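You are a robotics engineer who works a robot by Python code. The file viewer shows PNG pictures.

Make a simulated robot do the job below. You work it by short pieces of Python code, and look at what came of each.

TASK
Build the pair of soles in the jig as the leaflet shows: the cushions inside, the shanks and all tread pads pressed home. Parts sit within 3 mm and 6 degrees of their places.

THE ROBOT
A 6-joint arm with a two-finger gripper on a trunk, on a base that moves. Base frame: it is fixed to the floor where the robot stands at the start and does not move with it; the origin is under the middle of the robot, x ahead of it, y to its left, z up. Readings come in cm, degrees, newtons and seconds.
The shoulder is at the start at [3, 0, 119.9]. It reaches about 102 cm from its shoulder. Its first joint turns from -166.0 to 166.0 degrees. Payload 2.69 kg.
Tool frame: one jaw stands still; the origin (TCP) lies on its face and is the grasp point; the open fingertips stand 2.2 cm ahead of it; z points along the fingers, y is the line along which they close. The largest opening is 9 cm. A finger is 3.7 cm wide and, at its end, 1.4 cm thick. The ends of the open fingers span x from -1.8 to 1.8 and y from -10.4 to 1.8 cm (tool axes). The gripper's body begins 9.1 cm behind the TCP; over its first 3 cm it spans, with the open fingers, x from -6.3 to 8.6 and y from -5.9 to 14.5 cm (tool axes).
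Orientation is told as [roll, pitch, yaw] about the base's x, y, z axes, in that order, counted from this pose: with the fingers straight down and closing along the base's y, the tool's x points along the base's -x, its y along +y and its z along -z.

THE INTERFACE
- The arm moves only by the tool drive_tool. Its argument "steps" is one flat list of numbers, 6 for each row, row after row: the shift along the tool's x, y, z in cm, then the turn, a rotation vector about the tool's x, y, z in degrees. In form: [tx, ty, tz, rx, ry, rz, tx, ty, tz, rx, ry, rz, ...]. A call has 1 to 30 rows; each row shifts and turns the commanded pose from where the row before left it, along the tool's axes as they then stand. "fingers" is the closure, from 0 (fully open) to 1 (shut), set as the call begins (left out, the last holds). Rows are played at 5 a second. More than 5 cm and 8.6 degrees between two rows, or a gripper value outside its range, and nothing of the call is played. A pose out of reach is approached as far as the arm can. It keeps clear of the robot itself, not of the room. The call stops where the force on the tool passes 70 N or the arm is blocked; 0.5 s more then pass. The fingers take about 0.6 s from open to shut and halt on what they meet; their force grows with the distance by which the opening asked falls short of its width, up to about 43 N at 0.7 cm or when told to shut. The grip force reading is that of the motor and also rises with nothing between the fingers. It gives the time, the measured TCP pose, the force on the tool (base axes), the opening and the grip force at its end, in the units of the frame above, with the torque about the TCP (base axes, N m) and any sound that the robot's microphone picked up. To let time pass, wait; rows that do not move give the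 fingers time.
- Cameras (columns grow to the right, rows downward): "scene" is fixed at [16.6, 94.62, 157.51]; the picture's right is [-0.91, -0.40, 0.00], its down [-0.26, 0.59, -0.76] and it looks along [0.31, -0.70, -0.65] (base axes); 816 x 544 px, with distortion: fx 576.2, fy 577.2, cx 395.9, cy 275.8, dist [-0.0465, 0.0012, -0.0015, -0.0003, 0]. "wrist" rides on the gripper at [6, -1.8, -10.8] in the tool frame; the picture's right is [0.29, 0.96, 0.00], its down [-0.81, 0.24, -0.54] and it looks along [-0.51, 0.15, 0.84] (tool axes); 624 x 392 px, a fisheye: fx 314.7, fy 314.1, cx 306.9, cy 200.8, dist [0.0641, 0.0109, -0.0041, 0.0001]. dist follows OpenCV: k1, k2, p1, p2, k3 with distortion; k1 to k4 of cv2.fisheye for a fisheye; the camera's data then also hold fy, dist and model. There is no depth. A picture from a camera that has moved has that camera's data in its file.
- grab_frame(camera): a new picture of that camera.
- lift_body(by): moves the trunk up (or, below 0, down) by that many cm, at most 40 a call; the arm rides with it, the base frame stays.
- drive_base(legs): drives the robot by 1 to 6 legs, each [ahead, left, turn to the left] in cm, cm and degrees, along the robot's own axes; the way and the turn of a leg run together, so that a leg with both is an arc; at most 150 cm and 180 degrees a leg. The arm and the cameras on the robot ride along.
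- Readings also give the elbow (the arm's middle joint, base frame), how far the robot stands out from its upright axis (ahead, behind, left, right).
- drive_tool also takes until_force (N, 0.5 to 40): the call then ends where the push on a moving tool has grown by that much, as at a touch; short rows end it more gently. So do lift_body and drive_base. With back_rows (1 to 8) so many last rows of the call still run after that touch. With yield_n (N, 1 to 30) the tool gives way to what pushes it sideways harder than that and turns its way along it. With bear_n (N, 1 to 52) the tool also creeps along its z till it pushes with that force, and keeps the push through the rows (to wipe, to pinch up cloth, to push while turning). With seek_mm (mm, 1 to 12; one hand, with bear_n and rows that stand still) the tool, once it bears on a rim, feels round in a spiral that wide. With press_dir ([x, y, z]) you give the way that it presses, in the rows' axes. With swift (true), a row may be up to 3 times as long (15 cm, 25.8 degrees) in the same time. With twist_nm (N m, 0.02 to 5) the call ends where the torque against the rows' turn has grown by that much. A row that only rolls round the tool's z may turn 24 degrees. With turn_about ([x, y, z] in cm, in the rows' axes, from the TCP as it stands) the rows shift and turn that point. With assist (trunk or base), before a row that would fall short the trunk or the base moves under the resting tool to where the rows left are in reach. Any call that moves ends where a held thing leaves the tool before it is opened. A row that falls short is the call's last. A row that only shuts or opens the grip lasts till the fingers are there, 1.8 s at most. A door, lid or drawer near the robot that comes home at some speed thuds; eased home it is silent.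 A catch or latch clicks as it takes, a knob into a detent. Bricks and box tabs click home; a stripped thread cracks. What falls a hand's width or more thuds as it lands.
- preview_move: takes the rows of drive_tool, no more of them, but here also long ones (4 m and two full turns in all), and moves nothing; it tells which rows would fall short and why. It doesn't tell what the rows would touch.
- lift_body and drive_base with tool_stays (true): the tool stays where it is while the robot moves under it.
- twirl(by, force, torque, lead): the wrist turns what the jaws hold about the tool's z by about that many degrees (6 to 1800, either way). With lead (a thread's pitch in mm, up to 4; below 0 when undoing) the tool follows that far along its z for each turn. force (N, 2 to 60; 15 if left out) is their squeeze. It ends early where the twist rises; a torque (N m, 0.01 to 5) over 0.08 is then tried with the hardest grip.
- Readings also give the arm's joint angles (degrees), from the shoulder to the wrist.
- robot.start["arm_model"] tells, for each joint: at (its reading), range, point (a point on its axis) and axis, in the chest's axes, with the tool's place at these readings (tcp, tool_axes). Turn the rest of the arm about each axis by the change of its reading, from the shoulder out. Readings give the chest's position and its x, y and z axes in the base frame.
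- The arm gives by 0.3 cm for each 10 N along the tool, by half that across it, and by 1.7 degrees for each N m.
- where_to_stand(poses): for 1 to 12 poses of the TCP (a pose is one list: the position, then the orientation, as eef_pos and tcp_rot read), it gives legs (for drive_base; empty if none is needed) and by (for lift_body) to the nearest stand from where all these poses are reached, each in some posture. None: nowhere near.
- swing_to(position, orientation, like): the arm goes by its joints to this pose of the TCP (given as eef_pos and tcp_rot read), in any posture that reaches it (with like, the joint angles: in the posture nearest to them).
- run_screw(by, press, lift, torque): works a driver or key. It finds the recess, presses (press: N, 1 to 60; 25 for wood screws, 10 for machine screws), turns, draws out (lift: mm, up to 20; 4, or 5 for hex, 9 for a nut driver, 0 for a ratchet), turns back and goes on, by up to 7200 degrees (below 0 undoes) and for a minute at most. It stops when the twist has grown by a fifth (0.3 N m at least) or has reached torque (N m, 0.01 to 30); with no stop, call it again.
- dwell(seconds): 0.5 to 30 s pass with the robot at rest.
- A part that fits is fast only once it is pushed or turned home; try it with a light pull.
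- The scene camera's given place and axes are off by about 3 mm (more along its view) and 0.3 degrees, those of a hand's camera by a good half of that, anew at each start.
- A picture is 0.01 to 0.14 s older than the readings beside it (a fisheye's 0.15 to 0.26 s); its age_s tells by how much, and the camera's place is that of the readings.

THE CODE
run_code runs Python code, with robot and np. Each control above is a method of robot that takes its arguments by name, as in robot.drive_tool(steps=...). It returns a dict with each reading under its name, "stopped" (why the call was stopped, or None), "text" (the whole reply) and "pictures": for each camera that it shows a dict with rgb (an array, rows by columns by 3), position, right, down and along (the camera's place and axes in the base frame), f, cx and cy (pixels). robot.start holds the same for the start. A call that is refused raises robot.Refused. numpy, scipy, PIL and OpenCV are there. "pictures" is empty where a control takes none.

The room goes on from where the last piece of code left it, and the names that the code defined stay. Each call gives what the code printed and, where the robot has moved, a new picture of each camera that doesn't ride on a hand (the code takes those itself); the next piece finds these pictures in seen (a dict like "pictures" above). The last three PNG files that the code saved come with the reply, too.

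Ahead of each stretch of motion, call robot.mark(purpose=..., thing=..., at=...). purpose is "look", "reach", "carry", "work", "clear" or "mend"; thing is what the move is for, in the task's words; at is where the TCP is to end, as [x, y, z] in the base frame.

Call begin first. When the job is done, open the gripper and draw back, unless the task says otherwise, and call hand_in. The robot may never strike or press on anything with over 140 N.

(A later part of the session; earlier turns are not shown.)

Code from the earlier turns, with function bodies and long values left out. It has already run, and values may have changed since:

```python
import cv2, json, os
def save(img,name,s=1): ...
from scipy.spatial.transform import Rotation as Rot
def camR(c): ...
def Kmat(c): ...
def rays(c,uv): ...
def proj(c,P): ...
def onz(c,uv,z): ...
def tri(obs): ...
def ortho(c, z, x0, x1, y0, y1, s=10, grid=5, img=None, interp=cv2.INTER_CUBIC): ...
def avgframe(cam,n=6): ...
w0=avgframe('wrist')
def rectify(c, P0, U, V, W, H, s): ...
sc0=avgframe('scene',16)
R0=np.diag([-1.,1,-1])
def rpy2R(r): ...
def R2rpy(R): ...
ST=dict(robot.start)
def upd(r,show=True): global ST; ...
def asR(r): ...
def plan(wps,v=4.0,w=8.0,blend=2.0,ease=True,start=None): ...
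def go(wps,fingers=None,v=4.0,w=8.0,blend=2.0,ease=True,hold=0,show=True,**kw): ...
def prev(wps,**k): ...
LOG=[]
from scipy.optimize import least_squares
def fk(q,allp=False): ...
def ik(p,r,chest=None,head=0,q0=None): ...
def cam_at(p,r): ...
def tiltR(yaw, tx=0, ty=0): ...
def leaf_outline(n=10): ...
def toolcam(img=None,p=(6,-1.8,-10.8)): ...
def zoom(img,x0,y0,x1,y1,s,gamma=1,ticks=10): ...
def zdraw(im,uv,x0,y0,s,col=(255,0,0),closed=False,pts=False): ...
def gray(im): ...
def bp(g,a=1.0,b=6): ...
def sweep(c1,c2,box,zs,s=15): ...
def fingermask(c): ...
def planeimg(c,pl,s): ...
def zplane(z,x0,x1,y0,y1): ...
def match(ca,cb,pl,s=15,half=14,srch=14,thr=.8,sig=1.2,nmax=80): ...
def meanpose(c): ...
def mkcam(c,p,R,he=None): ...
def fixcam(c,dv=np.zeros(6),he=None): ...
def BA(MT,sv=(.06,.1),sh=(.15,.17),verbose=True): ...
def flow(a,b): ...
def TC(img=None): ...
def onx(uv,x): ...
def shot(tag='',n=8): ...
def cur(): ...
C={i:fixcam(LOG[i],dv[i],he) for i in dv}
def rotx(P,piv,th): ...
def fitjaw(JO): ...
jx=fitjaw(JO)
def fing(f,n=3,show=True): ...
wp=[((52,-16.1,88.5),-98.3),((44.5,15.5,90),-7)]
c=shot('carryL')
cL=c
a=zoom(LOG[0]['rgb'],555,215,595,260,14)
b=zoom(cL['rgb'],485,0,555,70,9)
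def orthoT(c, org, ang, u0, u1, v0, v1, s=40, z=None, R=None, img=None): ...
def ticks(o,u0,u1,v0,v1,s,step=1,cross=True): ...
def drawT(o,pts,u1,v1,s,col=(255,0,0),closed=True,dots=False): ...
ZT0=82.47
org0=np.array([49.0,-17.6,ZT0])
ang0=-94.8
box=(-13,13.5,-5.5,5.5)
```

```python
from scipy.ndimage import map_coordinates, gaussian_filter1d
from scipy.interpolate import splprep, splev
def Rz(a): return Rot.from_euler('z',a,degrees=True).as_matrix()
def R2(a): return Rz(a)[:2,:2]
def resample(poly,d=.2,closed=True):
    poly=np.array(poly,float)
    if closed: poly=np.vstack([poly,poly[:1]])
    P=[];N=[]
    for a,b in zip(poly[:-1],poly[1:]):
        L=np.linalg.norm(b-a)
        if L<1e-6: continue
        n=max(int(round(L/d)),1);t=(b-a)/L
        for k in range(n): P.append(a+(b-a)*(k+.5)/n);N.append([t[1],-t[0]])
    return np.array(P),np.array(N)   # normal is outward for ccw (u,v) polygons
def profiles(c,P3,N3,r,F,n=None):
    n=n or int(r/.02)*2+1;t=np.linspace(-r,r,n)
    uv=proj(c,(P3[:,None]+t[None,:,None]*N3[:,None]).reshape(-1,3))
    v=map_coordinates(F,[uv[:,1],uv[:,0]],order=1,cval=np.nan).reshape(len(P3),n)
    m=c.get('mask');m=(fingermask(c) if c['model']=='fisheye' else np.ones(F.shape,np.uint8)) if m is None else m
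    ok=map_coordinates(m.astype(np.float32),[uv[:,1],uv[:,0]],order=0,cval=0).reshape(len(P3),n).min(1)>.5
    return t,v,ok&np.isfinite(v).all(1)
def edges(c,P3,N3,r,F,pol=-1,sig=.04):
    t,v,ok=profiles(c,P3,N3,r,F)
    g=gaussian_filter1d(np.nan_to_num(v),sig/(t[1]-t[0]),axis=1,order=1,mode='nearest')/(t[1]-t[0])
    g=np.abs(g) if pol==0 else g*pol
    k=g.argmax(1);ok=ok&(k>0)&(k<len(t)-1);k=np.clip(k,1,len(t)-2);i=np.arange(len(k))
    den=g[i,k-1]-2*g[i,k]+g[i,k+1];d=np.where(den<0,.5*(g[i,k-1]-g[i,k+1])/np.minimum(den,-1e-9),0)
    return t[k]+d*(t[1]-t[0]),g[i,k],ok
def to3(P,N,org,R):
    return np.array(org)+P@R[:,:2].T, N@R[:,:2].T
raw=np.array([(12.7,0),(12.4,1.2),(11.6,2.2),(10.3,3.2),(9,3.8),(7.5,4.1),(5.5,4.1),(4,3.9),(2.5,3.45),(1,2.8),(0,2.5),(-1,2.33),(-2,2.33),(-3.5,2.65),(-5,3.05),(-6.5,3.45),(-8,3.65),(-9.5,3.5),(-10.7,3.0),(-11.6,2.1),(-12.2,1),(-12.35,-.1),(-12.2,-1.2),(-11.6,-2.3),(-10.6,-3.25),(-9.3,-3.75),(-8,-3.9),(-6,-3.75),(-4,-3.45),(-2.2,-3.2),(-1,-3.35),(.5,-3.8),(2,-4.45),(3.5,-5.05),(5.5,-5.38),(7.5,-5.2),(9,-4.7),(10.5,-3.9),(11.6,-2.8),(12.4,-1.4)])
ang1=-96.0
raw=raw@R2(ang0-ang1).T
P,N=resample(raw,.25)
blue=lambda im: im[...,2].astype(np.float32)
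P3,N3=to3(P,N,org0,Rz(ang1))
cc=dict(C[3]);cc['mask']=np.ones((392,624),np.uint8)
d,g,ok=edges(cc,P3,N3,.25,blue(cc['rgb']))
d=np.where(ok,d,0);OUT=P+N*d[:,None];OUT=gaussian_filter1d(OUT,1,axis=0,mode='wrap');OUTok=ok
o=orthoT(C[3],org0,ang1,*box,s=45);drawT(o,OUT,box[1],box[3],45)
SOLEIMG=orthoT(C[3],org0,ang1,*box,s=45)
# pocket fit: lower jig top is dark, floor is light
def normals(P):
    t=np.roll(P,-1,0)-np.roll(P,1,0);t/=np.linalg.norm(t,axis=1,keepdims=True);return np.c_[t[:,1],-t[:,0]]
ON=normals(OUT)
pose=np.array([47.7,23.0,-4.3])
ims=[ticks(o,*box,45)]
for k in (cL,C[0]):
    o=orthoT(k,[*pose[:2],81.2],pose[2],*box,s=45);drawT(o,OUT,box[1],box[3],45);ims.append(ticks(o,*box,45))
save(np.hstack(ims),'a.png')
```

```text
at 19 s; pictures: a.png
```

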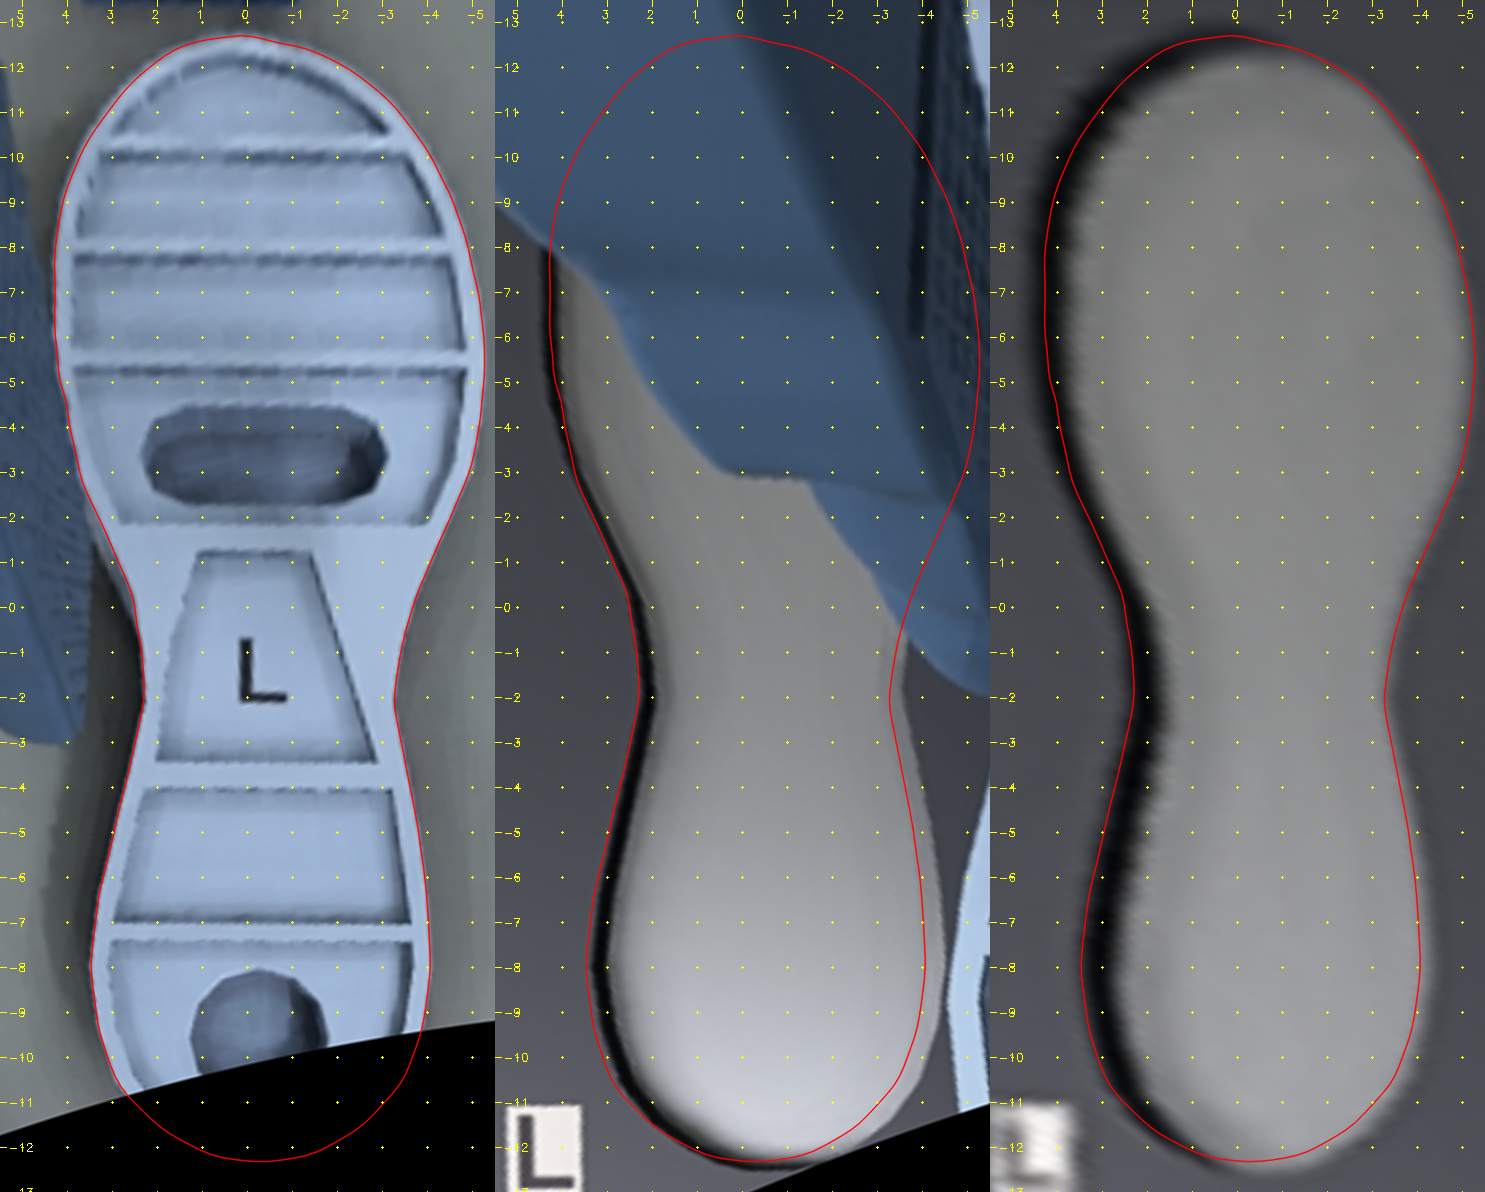

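```python
def pocket_edges(c,OUT,ON,pose,z,clr,r=.3,sig=.04):
    P3,N3=to3(OUT+ON*clr,ON,[*pose[:2],z],Rz(pose[2]))
    F=gray(c['rgb']);view=P3-c['position'];view[:,2]=0;vn=np.einsum('ij,ij->i',view,N3)/(c['position'][2]-z)
    far=vn>.25;near=vn<-.02
    d1,g1,o1=edges(c,P3,N3,r,F,+1,sig);d2,g2,o2=edges(c,P3,N3,r,F,-1,sig)
    d=np.where(far,d1,d2);g=np.where(far,g1,g2);ok=np.where(far,o1,o2)&(far|near)&(g>25)
    E=P3+N3*d[:,None]
    return proj(c,E),ok
def fit_pocket(cams,OUT,ON,valid,pose,z,clr,freez=True,wts=None):
    x=np.r_[pose,z,clr]
    for it in range(4):
        obs=[pocket_edges(c,OUT,ON,x[:3],x[3],x[4],r=.4 if it==0 else .25) for c in cams]
        def res(y):
            o=[]
            for n,(c,(uv,ok)) in enumerate(zip(cams,obs)):
                k=ok&valid;P3,N3=to3(OUT+ON*y[4],ON,[*y[:2],y[3]],Rz(y[2]))
                o.append(np.einsum('ij,ij->i',onz(c,uv[k],y[3])-P3[k],N3[k])*(1 if wts is None else wts[n]))
            return np.concatenate(o+[[(y[3]-z)*(0.01 if freez else 100)]])
        s=least_squares(res,x,loss='soft_l1',f_scale=.03);x=s.x
    print('pocket',x,'n',len(s.fun),'rms',np.sqrt(np.mean(s.fun**2)).round(3));return x
m=fingermask(cL);cv2.fillPoly(m,[np.array([(150,0),(392,0),(380,50),(328,140),(150,200)])],0);cL['mask']=m
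valid=OUTok&(OUT[:,0]>-10.5)
xs=fit_pocket([cL,C[0]],OUT,ON,valid,[47.7,22.8,-4],81.2,.13,wts=[1,.5])
for z in (81.0,81.2): fit_pocket([cL],OUT,ON,valid,[47.7,22.8,-4],z,.13,freez=False);fit_pocket([C[0]],OUT,ON,valid,[47.7,22.8,-4],z,.13,freez=False)
# jig's left edge
P3=np.c_[np.linspace(35,56,40),np.linspace(30.1,28.9,40),np.full(40,81.2)];N3=np.tile([0,1.,0],(40,1))
d,g,ok=edges(cL,P3,N3,.4,gray(cL['rgb']),+1);print('jig edge angle',np.degrees(np.arctan(np.polyfit(P3[ok,0],P3[ok,1]+d[ok],1)[0])))
# midsole in hand: full 6-dof fit of outline
def fit_outline(c,P,N,org,R,F,pol=-1,valid=None,dof=(0,1,5),r0=.35,gmin=25,its=4,prior=None,verbose=True):
    org=np.array(org,float);R=R.copy();o0=org.copy();Rs=R.copy();dof=list(dof)
    for it in range(its):
        P3,N3=to3(P,N,org,R);d,g,ok=edges(c,P3,N3,max(r0*.6**it,.14),F,pol)
        k=ok&(g>gmin)&(True if valid is None else valid);dr=rays(c,proj(c,(P3+N3*d[:,None])[k]))
        def app(y):
            f=np.zeros(6);f[dof]=y;return org+R@f[:3],R@Rot.from_rotvec(np.radians(f[3:])).as_matrix()
        def res(y):
            o,Q=app(y);a,n=to3(P[k],N[k],o,Q);t=((o-c['position'])@Q[:,2])/(dr@Q[:,2])
            e=np.einsum('ij,ij->i',c['position']+dr*t[:,None]-a,n)
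            tot=np.r_[Rs.T@(o-o0),np.degrees(Rot.from_matrix(Rs.T@Q).as_rotvec())]
            return np.r_[e,tot*(np.full(6,1e-3) if prior is None else prior)]
        s=least_squares(res,np.zeros(len(dof)),loss='soft_l1',f_scale=.02);org,R=app(s.x)
    if verbose: print('fit',org,Rot.from_matrix(R).as_euler('xyz',degrees=True),'n',k.sum(),'of',len(P),'med',np.median(np.abs(s.fun[:-6])).round(3))
    return org,R
g5=fixcam(LOG[5]);m=fingermask(g5);g5['mask']=m
o5,Q5=fit_outline(g5,OUT,ON,org0,Rz(ang1),blue(g5['rgb']),valid=valid)
print('in tool',g5['R'].T@(o5-g5['p']),Rot.from_matrix(R0.T@R0@ (g5['R']@R0).T@Q5).as_euler('xyz',degrees=True))
f=flow(LOG[5]['rgb'],cL['rgb']);print(f[(f[:,0]>180)&(f[:,0]<280)])
```

```text
pocket [47.703 22.819 -2.942 81.372  0.088] n 282 rms 0.037
pocket [47.847 22.939 -3.247 81.     0.168] n 87 rms 0.046
pocket [47.971 23.352 -2.88  81.     0.111] n 196 rms 0.07
pocket [47.796 22.868 -3.124 81.2    0.134] n 87 rms 0.04
pocket [47.811 23.068 -2.847 81.2    0.09 ] n 196 rms 0.07
jig edge angle -3.439257753403155
fit [ 49.245 -17.701  82.47 ] [  0.     0.   -96.15] n 63 of 237 med 0.011
in tool [-1.954 -2.467  0.193] [0.087 0.293 2.081]
[[ 228.     371.      56.797  -29.058]
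 [ 243.     194.       0.075    0.429]
 [ 240.     169.       0.082   -0.037]
 [ 224.     161.       0.026   -0.054]
 [ 263.     347.       9.291  -18.431]
 [ 204.     222.       0.555    0.04 ]
 [ 256.     235.       0.998   -0.061]
 [ 265.     381.    -168.438  -86.165]
 [ 200.     351.     100.214  -26.98 ]
 [ 272.     260.       0.928    0.777]
 [ 196.     369.      96.608   33.194]]
at 19 s; pictures: none, as the robot has not moved
```

```python
print(C[3]['p'],R2rpy(C[3]['R']),C[4]['p'],R2rpy(C[4]['R']))
EST=None
def cur():
    if EST is not None and EST[2] is ST: return EST[0].copy(),EST[1].copy()
    return np.array(ST['eef_pos'],float),rpy2R(ST['tcp_rot'])
def setest(c):
    global EST
    EST=(c['p'].copy(),c['R'].copy(),ST)
def shot(tag='',n=8):
    c=avgframe('wrist',n); c['tp'],c['tR']=np.array(ST['eef_pos'],float),rpy2R(ST['tcp_rot']); c['open']=ST['opening']; c['tag']=tag; c['id']=len(LOG); LOG.append(c)
    f=fixcam(c);setest(f);return f
def inhand(c,o,Q): return c['R'].T@(o-c['p']),c['R'].T@Q
def tcp_for(h,o,Q):
    R=Q@h[1].T;return np.array(o,float)-R@h[0],R
hL=inhand(g5,o5,Q5)
setest(cL)
PKL=np.array([47.78,22.86,-3.1]);ZJ=81.27
p,R=tcp_for(hL,[*PKL[:2],ZJ+2.47+0.6],Rz(PKL[2]));print(p,R2rpy(R))
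go([(p+[0,0,3],R),(p,R)],v=3,hold=3)
c=shot('overL');print(c['p'],R2rpy(c['R']))
save(c['rgb'],'a.png',2)
o=ortho(c,ZJ,33,66,2,33,28,grid=0)
def drawB(o,P,x1,y1,s,col=(255,0,0),closed=True,dots=False): drawT(o,np.array(P)[:,:2],x1,y1,s,col,closed,dots)
drawB(o,to3(OUT+ON*.11,ON,[*PKL[:2],ZJ],Rz(PKL[2]))[0],66,33,28)
save(np.hstack([o,ortho(cL,ZJ,33,66,20,33,28,grid=0)]),'b.png')
```

```text
[ 52.251 -14.627  90.007] [ -0.092  -0.056 -98.598] [ 51.939 -16.131  83.461] [ -0.106   0.005 -98.495]
[46.056 25.494 84.519] [-0.076 -0.296 -5.181]
t 20.9 pos [46.15, 25.6, 84.46] rot [0.0, -0.4, -5.3] F [0.0, -1.2, -1.1] M [0.0, -0.02, -0.01] open 5.92 grip 41.2 stopped None
    ['mean force: [0.23, 0.05, -0.92]', "joints allow a turn about the tool's z of: [130.0, -210.0]"]
[46.089 25.602 84.432] [-0.076 -0.481 -5.281]
at 21 s; pictures: scene, a.png, b.png
```

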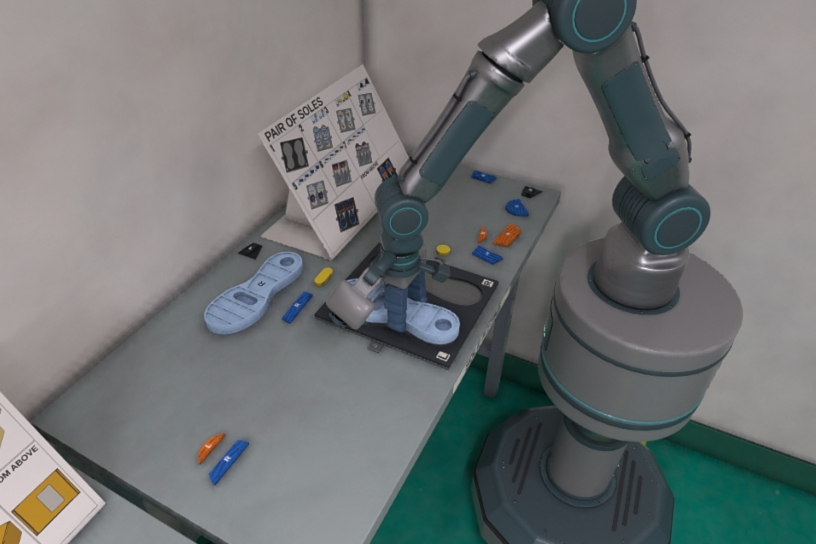

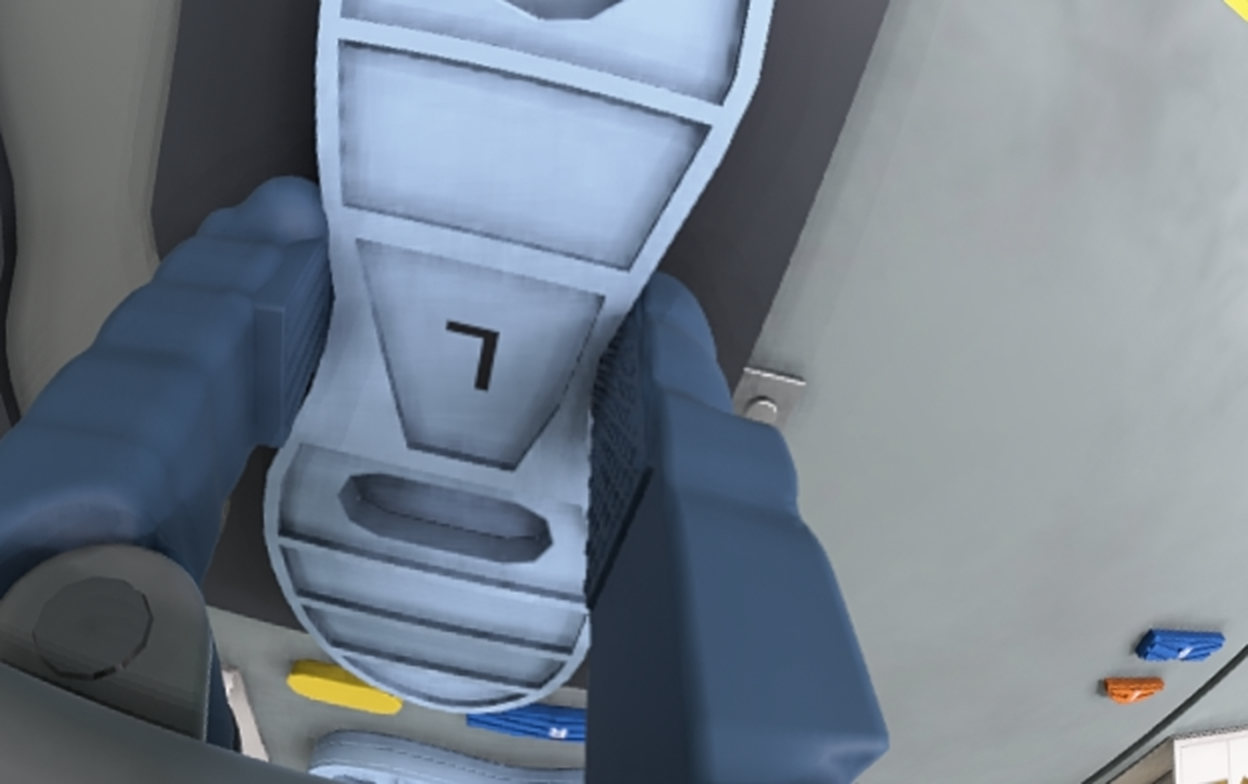

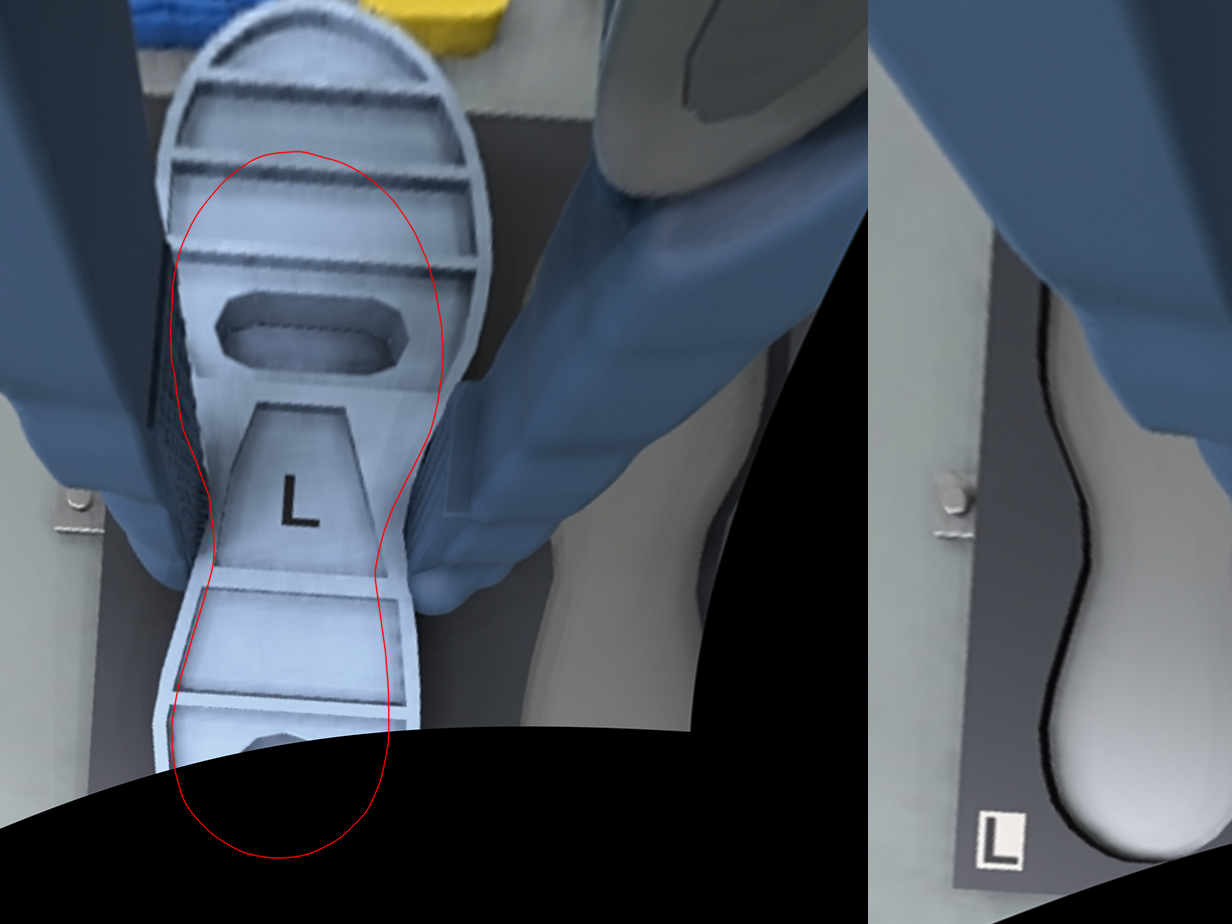

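```python
c7=c
m=fingermask(c7);cv2.fillPoly(m,[np.array([(100,0),(392,0),(380,50),(328,140),(300,360),(100,360)])],0);cv2.fillPoly(m,[np.array([(150,80),(95,110),(40,165),(0,215),(0,392),(150,392)])],0)
m[:,:100]=1;cv2.fillPoly(m,[np.array([(150,80),(95,105),(38,160),(0,210),(0,392),(150,392)])],0);c7['mask']=m
OUTR=(OUT*[1,-1])[::-1];ONR=normals(OUTR);validR=valid[::-1]
for z in (81.15,81.3):
  for k in (c7,C[0]):
    x=fit_pocket([k],OUTR,ONR,validR,[47.1,10.2,-3.1],z,.11,freez=False)
    print('   rel to L',R2(-3.1).T@(x[:2]-PKL[:2]))
o=ortho(c7,ZJ,38,56,4,18,50,grid=1);drawB(o,to3(OUTR+ONR*.11,ONR,[47.1,10.2,ZJ],Rz(-3.1))[0],56,18,50)
save(np.hstack([o,ticks(ortho(c7,80.6,45,51,27,33,75,grid=0),45,51,27,33,75).repeat(2,0).repeat(2,1)]),'a.png')
save(np.hstack([ticks(ortho(k,80.4,45,51,27,33,100,grid=0),45,51,27,33,100) for k in (c7,cL)]),'b.png')
```

```text
pocket [47.169  8.64  -4.352 81.15   1.081] n 25 rms 0.007
   rel to L [  0.159 -14.232]
pocket [47.003 10.029 -3.901 81.15   0.099] n 156 rms 0.051
   rel to L [ -0.082 -12.854]
pocket [47.074  8.415 -4.384 81.3    1.422] n 26 rms 0.007
   rel to L [  0.076 -14.462]
pocket [46.879  9.871 -3.965 81.3    0.085] n 156 rms 0.051
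   rel to L [ -0.198 -13.019]
at 21 s; pictures: a.png, b.png
```

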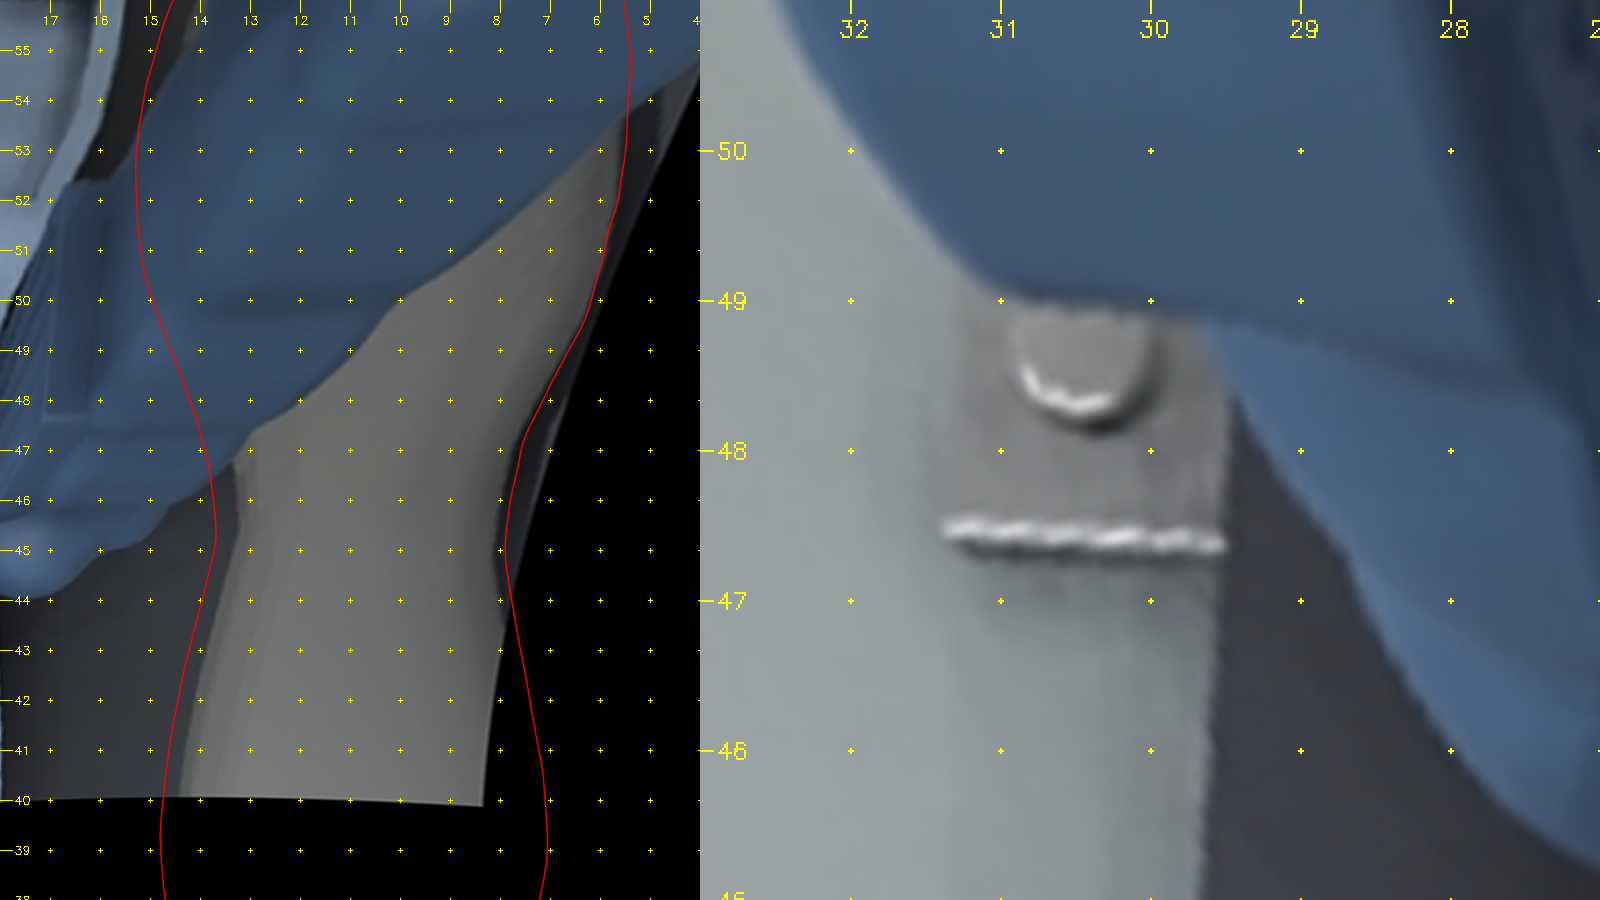

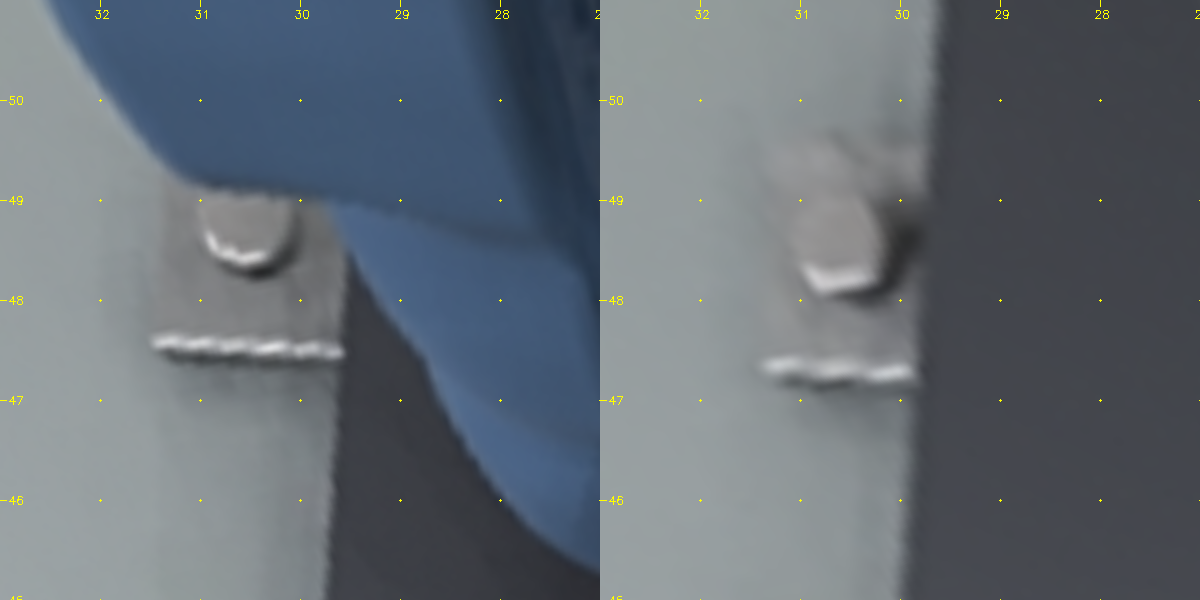

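```python
P3=np.c_[np.linspace(38.5,47,40),np.linspace(29.8,29.3,40),np.full(40,ZJ)];N3=np.tile([0,1.,0],(40,1))
for k in (cL,c7):
    d,g,ok=edges(k,P3,N3,.3,gray(k['rgb']),+1);f=np.polyfit(P3[ok,0]-47,P3[ok,1]+d[ok],1);print('jig edge',np.degrees(np.arctan(f[0])),f[1])
p,R=tcp_for(hL,[PKL[0]+.19,PKL[1]+.07,ZJ+2.47],Rz(-3.05))
setest(c7)
go([(p+[0,0,.25],R),(p+[0,0,-.9],R)],v=.4,blend=.1,ease=False,until_force=5)
```

```text
jig edge -3.5750871803946067 29.19290220415034
jig edge -3.5830103785330536 29.293887158146276
t 22.4 pos [46.41, 25.41, 83.4] rot [-0.1, -0.1, -4.9] F [-0.4, 1.3, 1.4] M [0.13, 0.15, 0.12] open 5.92 grip 41.6 stopped stopped in row 4: the force on the tool changed by as much as was asked; the commanded pose now lies on the row's line, as far along as the tool got
    ["joints allow a turn about the tool's z of: [130.0, -210.0]", "stopped in row 4: the force on the tool changed by as much as was asked; the commanded pose now lies on the row's line, as far along as the tool got"]
at 22 s; pictures: scene
```

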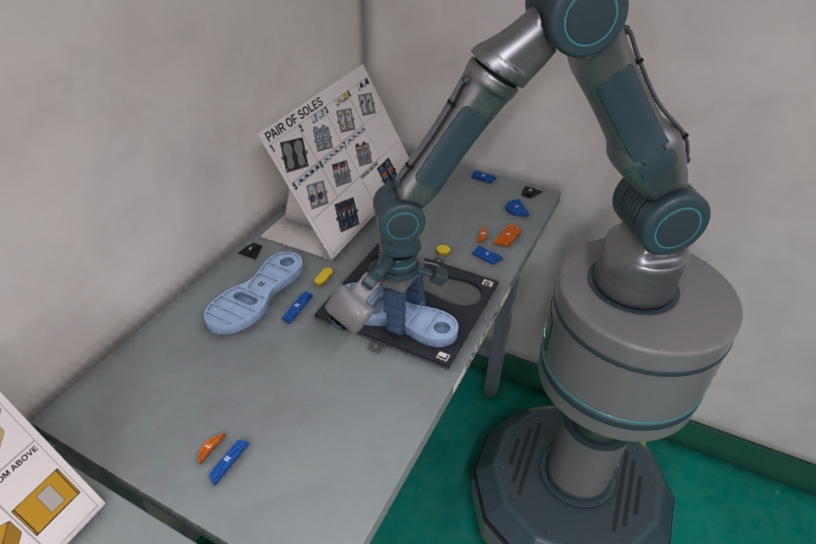

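```python
import re
def upd(r,show=True):
    global ST
    ST=r
    if show:
        print('t',r['t'],'pos',r['eef_pos'],'rot',r['tcp_rot'],'F',r['wrist_force'],'M',r['moment'],'open',r['opening'],'grip',r['grip_force'],'| stop:',(r['stopped'] or '')[:70])
        extra=[l for l in r['text'].split('\n') if not any(l.startswith(k) for k in ['t:','eef_pos','tcp_rot','wrist_force','moment','opening','grip_force','joint angles','elbow','trunk travel','robot x','stands out','chest','joints allow','stopped in row'])]
        if extra: print('   ',extra)
    return r
robot.mark(purpose='clear',thing='left midsole',at=[46.4,25.8,92])
fing(0.2,2)
p,R=cur()
go([(p+[0,.3,2.5],R),((43,26.5,93),0)],hold=3)
c=shot('seatedL')
save(c['rgb'],'a.png',2)
s=avgframe('scene',12)
save(zoom(s['rgb'],310,250,500,380,6,.8,0),'b.png')
```

```text
t 23.2 pos [46.43, 25.44, 83.4] rot [-0.1, 0.0, -5.0] F [-1.7, 3.8, 2.0] M [0.02, 0.05, -0.06] open 7.19 grip 0.1 | stop: 
    ['mean force: [-0.99, 2.64, 0.77]']
t 24.9 pos [43.02, 26.37, 93.15] rot [0.2, -0.1, -0.2] F [0.6, -0.6, 0.6] M [0.0, -0.03, 0.01] open 7.19 grip 0.0 | stop: 
    ['mean force: [-0.36, 0.17, -0.06]']
at 25 s; pictures: scene, a.png, b.png
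```

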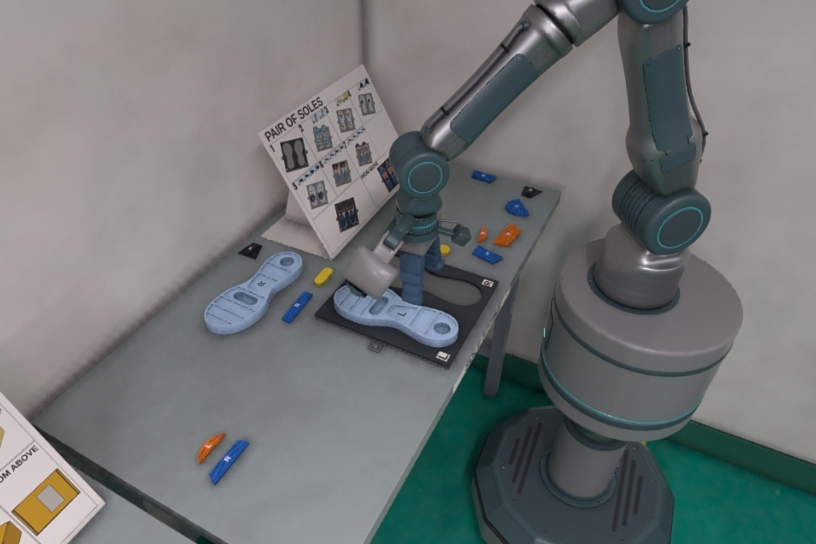

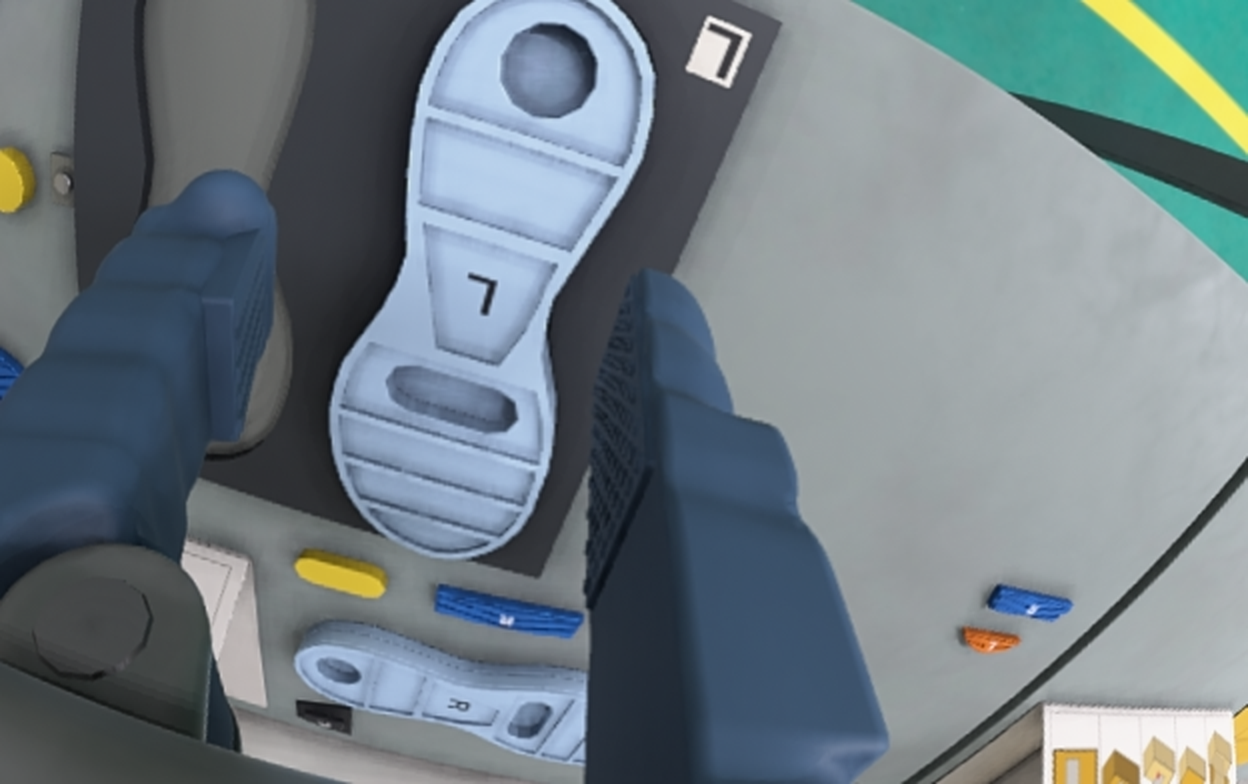

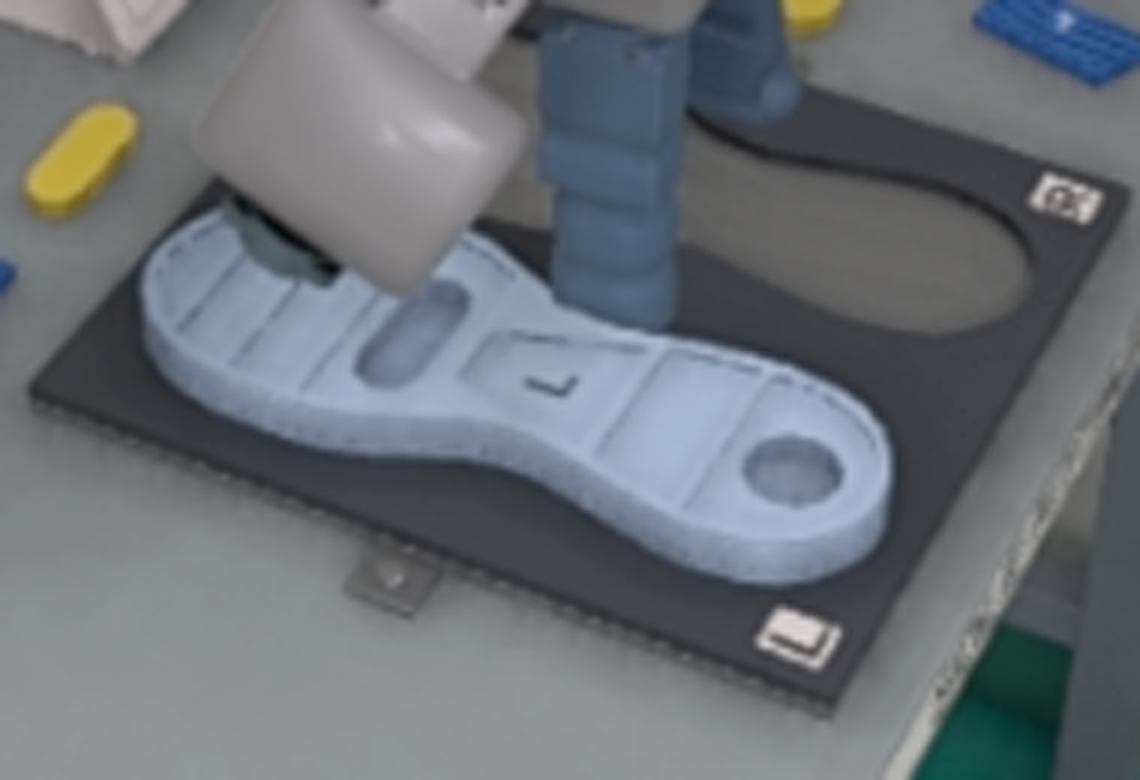

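```python
c8=c
def fingermask(c):
    m=np.ones((392,624),np.uint8)
    cv2.fillPoly(m,[np.array([(312,134),(322,130),(345,138),(360,165),(369,203),(395,210),(402,255),(420,275),(450,372),(432,392),(288,392),(291,195)])],0)
    o=c.get('open',9);th=np.interp(o,[0,4.5,7,7.69,9],[60,29,13.2,8.7,0]);t=TC()
    # moving finger: hull of boxes in its open frame
    for pts in [[(x,y,z) for x in(-1.95,1.95) for y,z in[(-9.0,-.7),(-9.4,-.1),(-10.3,-.2),(-10.6,-1.2),(-9.3,-3.8),(-7.2,-3.5)]],[(x,y,z) for x in(-1.9,1.9) for y,z in[(-9.6,-3),(-7.6,-3.4),(-4.9,-7.6),(-7.5,-8.5)]]]:
        uv=proj(t,rotx(np.array(pts),jx[:2],th));cv2.fillConvexPoly(m,cv2.convexHull(np.clip(uv,-500,1200).astype(np.int32)),0)
    cv2.fillPoly(m,[np.array([(0,280),(45,268),(85,275),(108,310),(125,372),(190,392),(0,392)])],0)
    return m
im=c8['rgb'].copy();im[fingermask(c8)==0]//=2
o8,Q8=fit_outline(c8,OUT,ON,[*PKL[:2],83.2],Rz(-3.1),blue(c8['rgb']),valid=valid,dof=range(6),r0=.5,its=5)
o8b,Q8b=fit_outline(c8,OUT,ON,[*PKL[:2],83.2],Rz(-3.1),blue(c8['rgb']),valid=valid,dof=(0,1,2,5),r0=.5,its=5)
xr=fit_pocket([c8],OUTR,ONR,validR,[47.0,10,-3.9],81.25,.11,freez=False)
xr=fit_pocket([c8,C[0]],OUTR,ONR,validR,[47.0,10,-3.9],81.25,.11,freez=True)
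o=ortho(c8,ZJ,32,64,0,32,28,grid=0);drawB(o,to3(OUTR+ONR*.11,ONR,[*xr[:2],ZJ],Rz(xr[2]))[0],64,32,28)
save(o,'b.png');save(im,'a.png')
save(np.vstack([ortho(k,82.47,64,90,10,44,25,grid=2) for k in (c8,sc0)]),'c.png')
```

```text
fit [47.978 22.827 83.161] [-0.049  0.081 -2.925] n 201 of 237 med 0.013
fit [47.973 22.826 83.152] [ 0.     0.    -2.923] n 201 of 237 med 0.014
pocket [47.312  9.683 -3.93  81.25   0.127] n 94 rms 0.021
pocket [46.944  9.78  -3.999 81.366  0.085] n 252 rms 0.065
at 25 s; pictures: b.png, a.png, c.png
```

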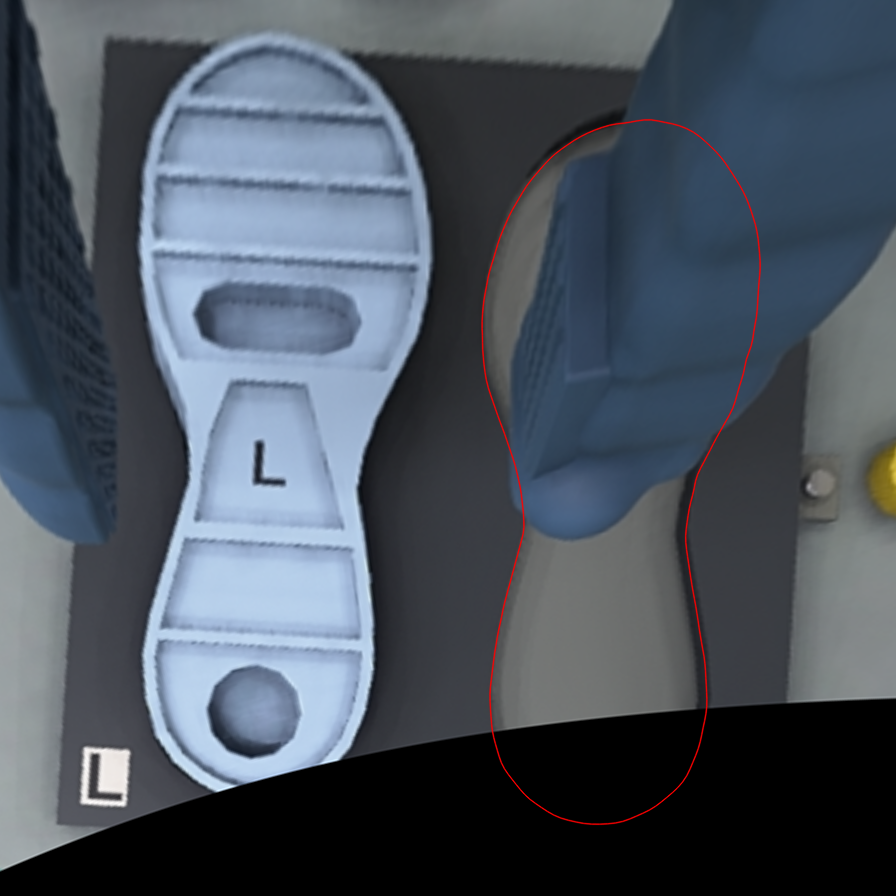

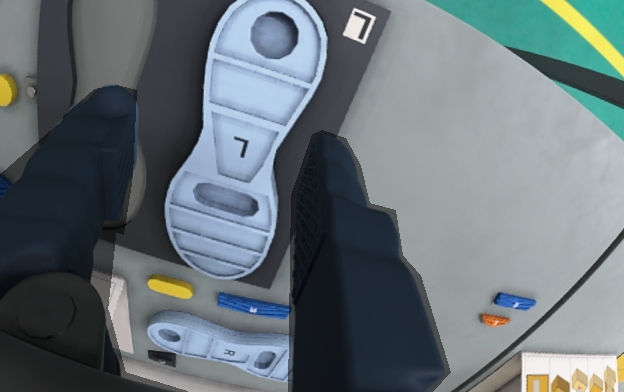

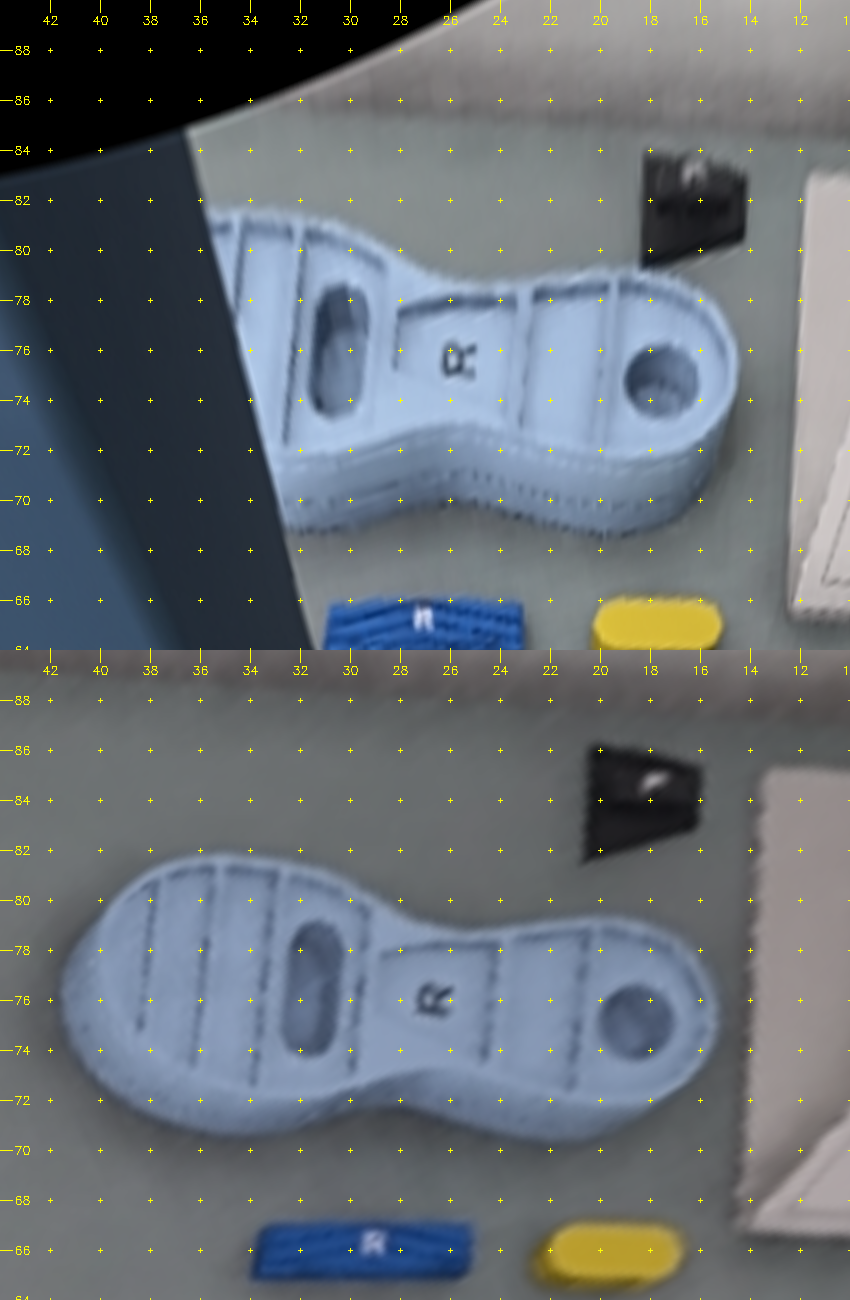

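```python
def chord(O,u,side,hw=1.7):
    k=O[(O[:,1]*side>0)];k=k[np.argsort(k[:,0])]
    a=np.interp([u-hw,u+hw],k[:,0],k[:,1]);return a.mean(),np.degrees(np.arctan((a[1]-a[0])/(2*hw)))
for u in (-2.2,-1.9,-1.6,-1.3): print(u,chord(OUT,u,1),chord(OUT,u,-1),'R',chord(OUTR,u,1),chord(OUTR,u,-1))
print('L grip in sole frame',-hL[1].T@hL[0])
oR,QR=fit_outline(c8,OUTR,ONR,[75.7,27,82.47],Rz(85),blue(c8['rgb']),valid=validR&(ONR[:,1]<.2),r0=.5)
robot.mark(purpose='reach',thing='right midsole',at=[72.6,25.4,82.6])
wp=[((72.3,24,89.5),87)];prev(wp)
go(wp,hold=3)
c=shot('hoverR')
save(c['rgb'],'a.png',2)
oR,QR=fit_outline(c,OUTR,ONR,oR,QR,blue(c['rgb']),valid=validR,dof=(0,1,2,5),r0=.5,its=5)
box=(-13,13.5,-5.5,5.5)
o=orthoT(c,oR,0,*box,s=40,R=QR);drawT(o,OUTR,box[1],box[3],40);save(o,'b.png')
```

```text
-2.2 (np.float64(2.567189335434124), np.float64(-4.512329099205079)) (np.float64(-3.5591539869014195), np.float64(1.2315527756037798)) R (np.float64(3.5591539869014195), np.float64(-1.2315527756037798)) (np.float64(-2.567189335434124), np.float64(4.512329099205079))
-1.9 (np.float64(2.5542079095464767), np.float64(-2.4521051323858494)) (np.float64(-3.573773848483185), np.float64(-1.249877193361278)) R (np.float64(3.573773848483185), np.float64(1.249877193361278)) (np.float64(-2.5542079095464767), np.float64(2.4521051323858494))
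-1.6 (np.float64(2.5405453779493117), np.float64(-0.6196699005228797)) (np.float64(-3.591096133935004), np.float64(-3.8091503313883757)) R (np.float64(3.591096133935004), np.float64(3.8091503313883757)) (np.float64(-2.5405453779493117), np.float64(0.6196699005228797))
-1.3 (np.float64(2.5489981295721815), np.float64(1.877011187553931)) (np.float64(-3.6157629366097135), np.float64(-6.6324857971325)) R (np.float64(3.6157629366097135), np.float64(6.6324857971325)) (np.float64(-2.5489981295721815), np.float64(-1.877011187553931))
L grip in sole frame [-1.864  2.537  0.179]
fit [75.527 26.993 82.47 ] [ 0.     0.    84.153] n 62 of 237 med 0.038
13 every row is in reach
t 28.2 pos [72.28, 24.19, 89.37] rot [0.0, 0.0, 87.3] F [-0.8, -0.4, 0.1] M [-0.02, -0.01, 0.05] open 7.19 grip 0.0 | stop: 
    ['mean force: [0.31, 0.34, -0.2]']
fit [76.364 28.366 80.926] [ 0.     0.    83.547] n 139 of 237 med 0.061
at 28 s; pictures: scene, a.png, b.png
```

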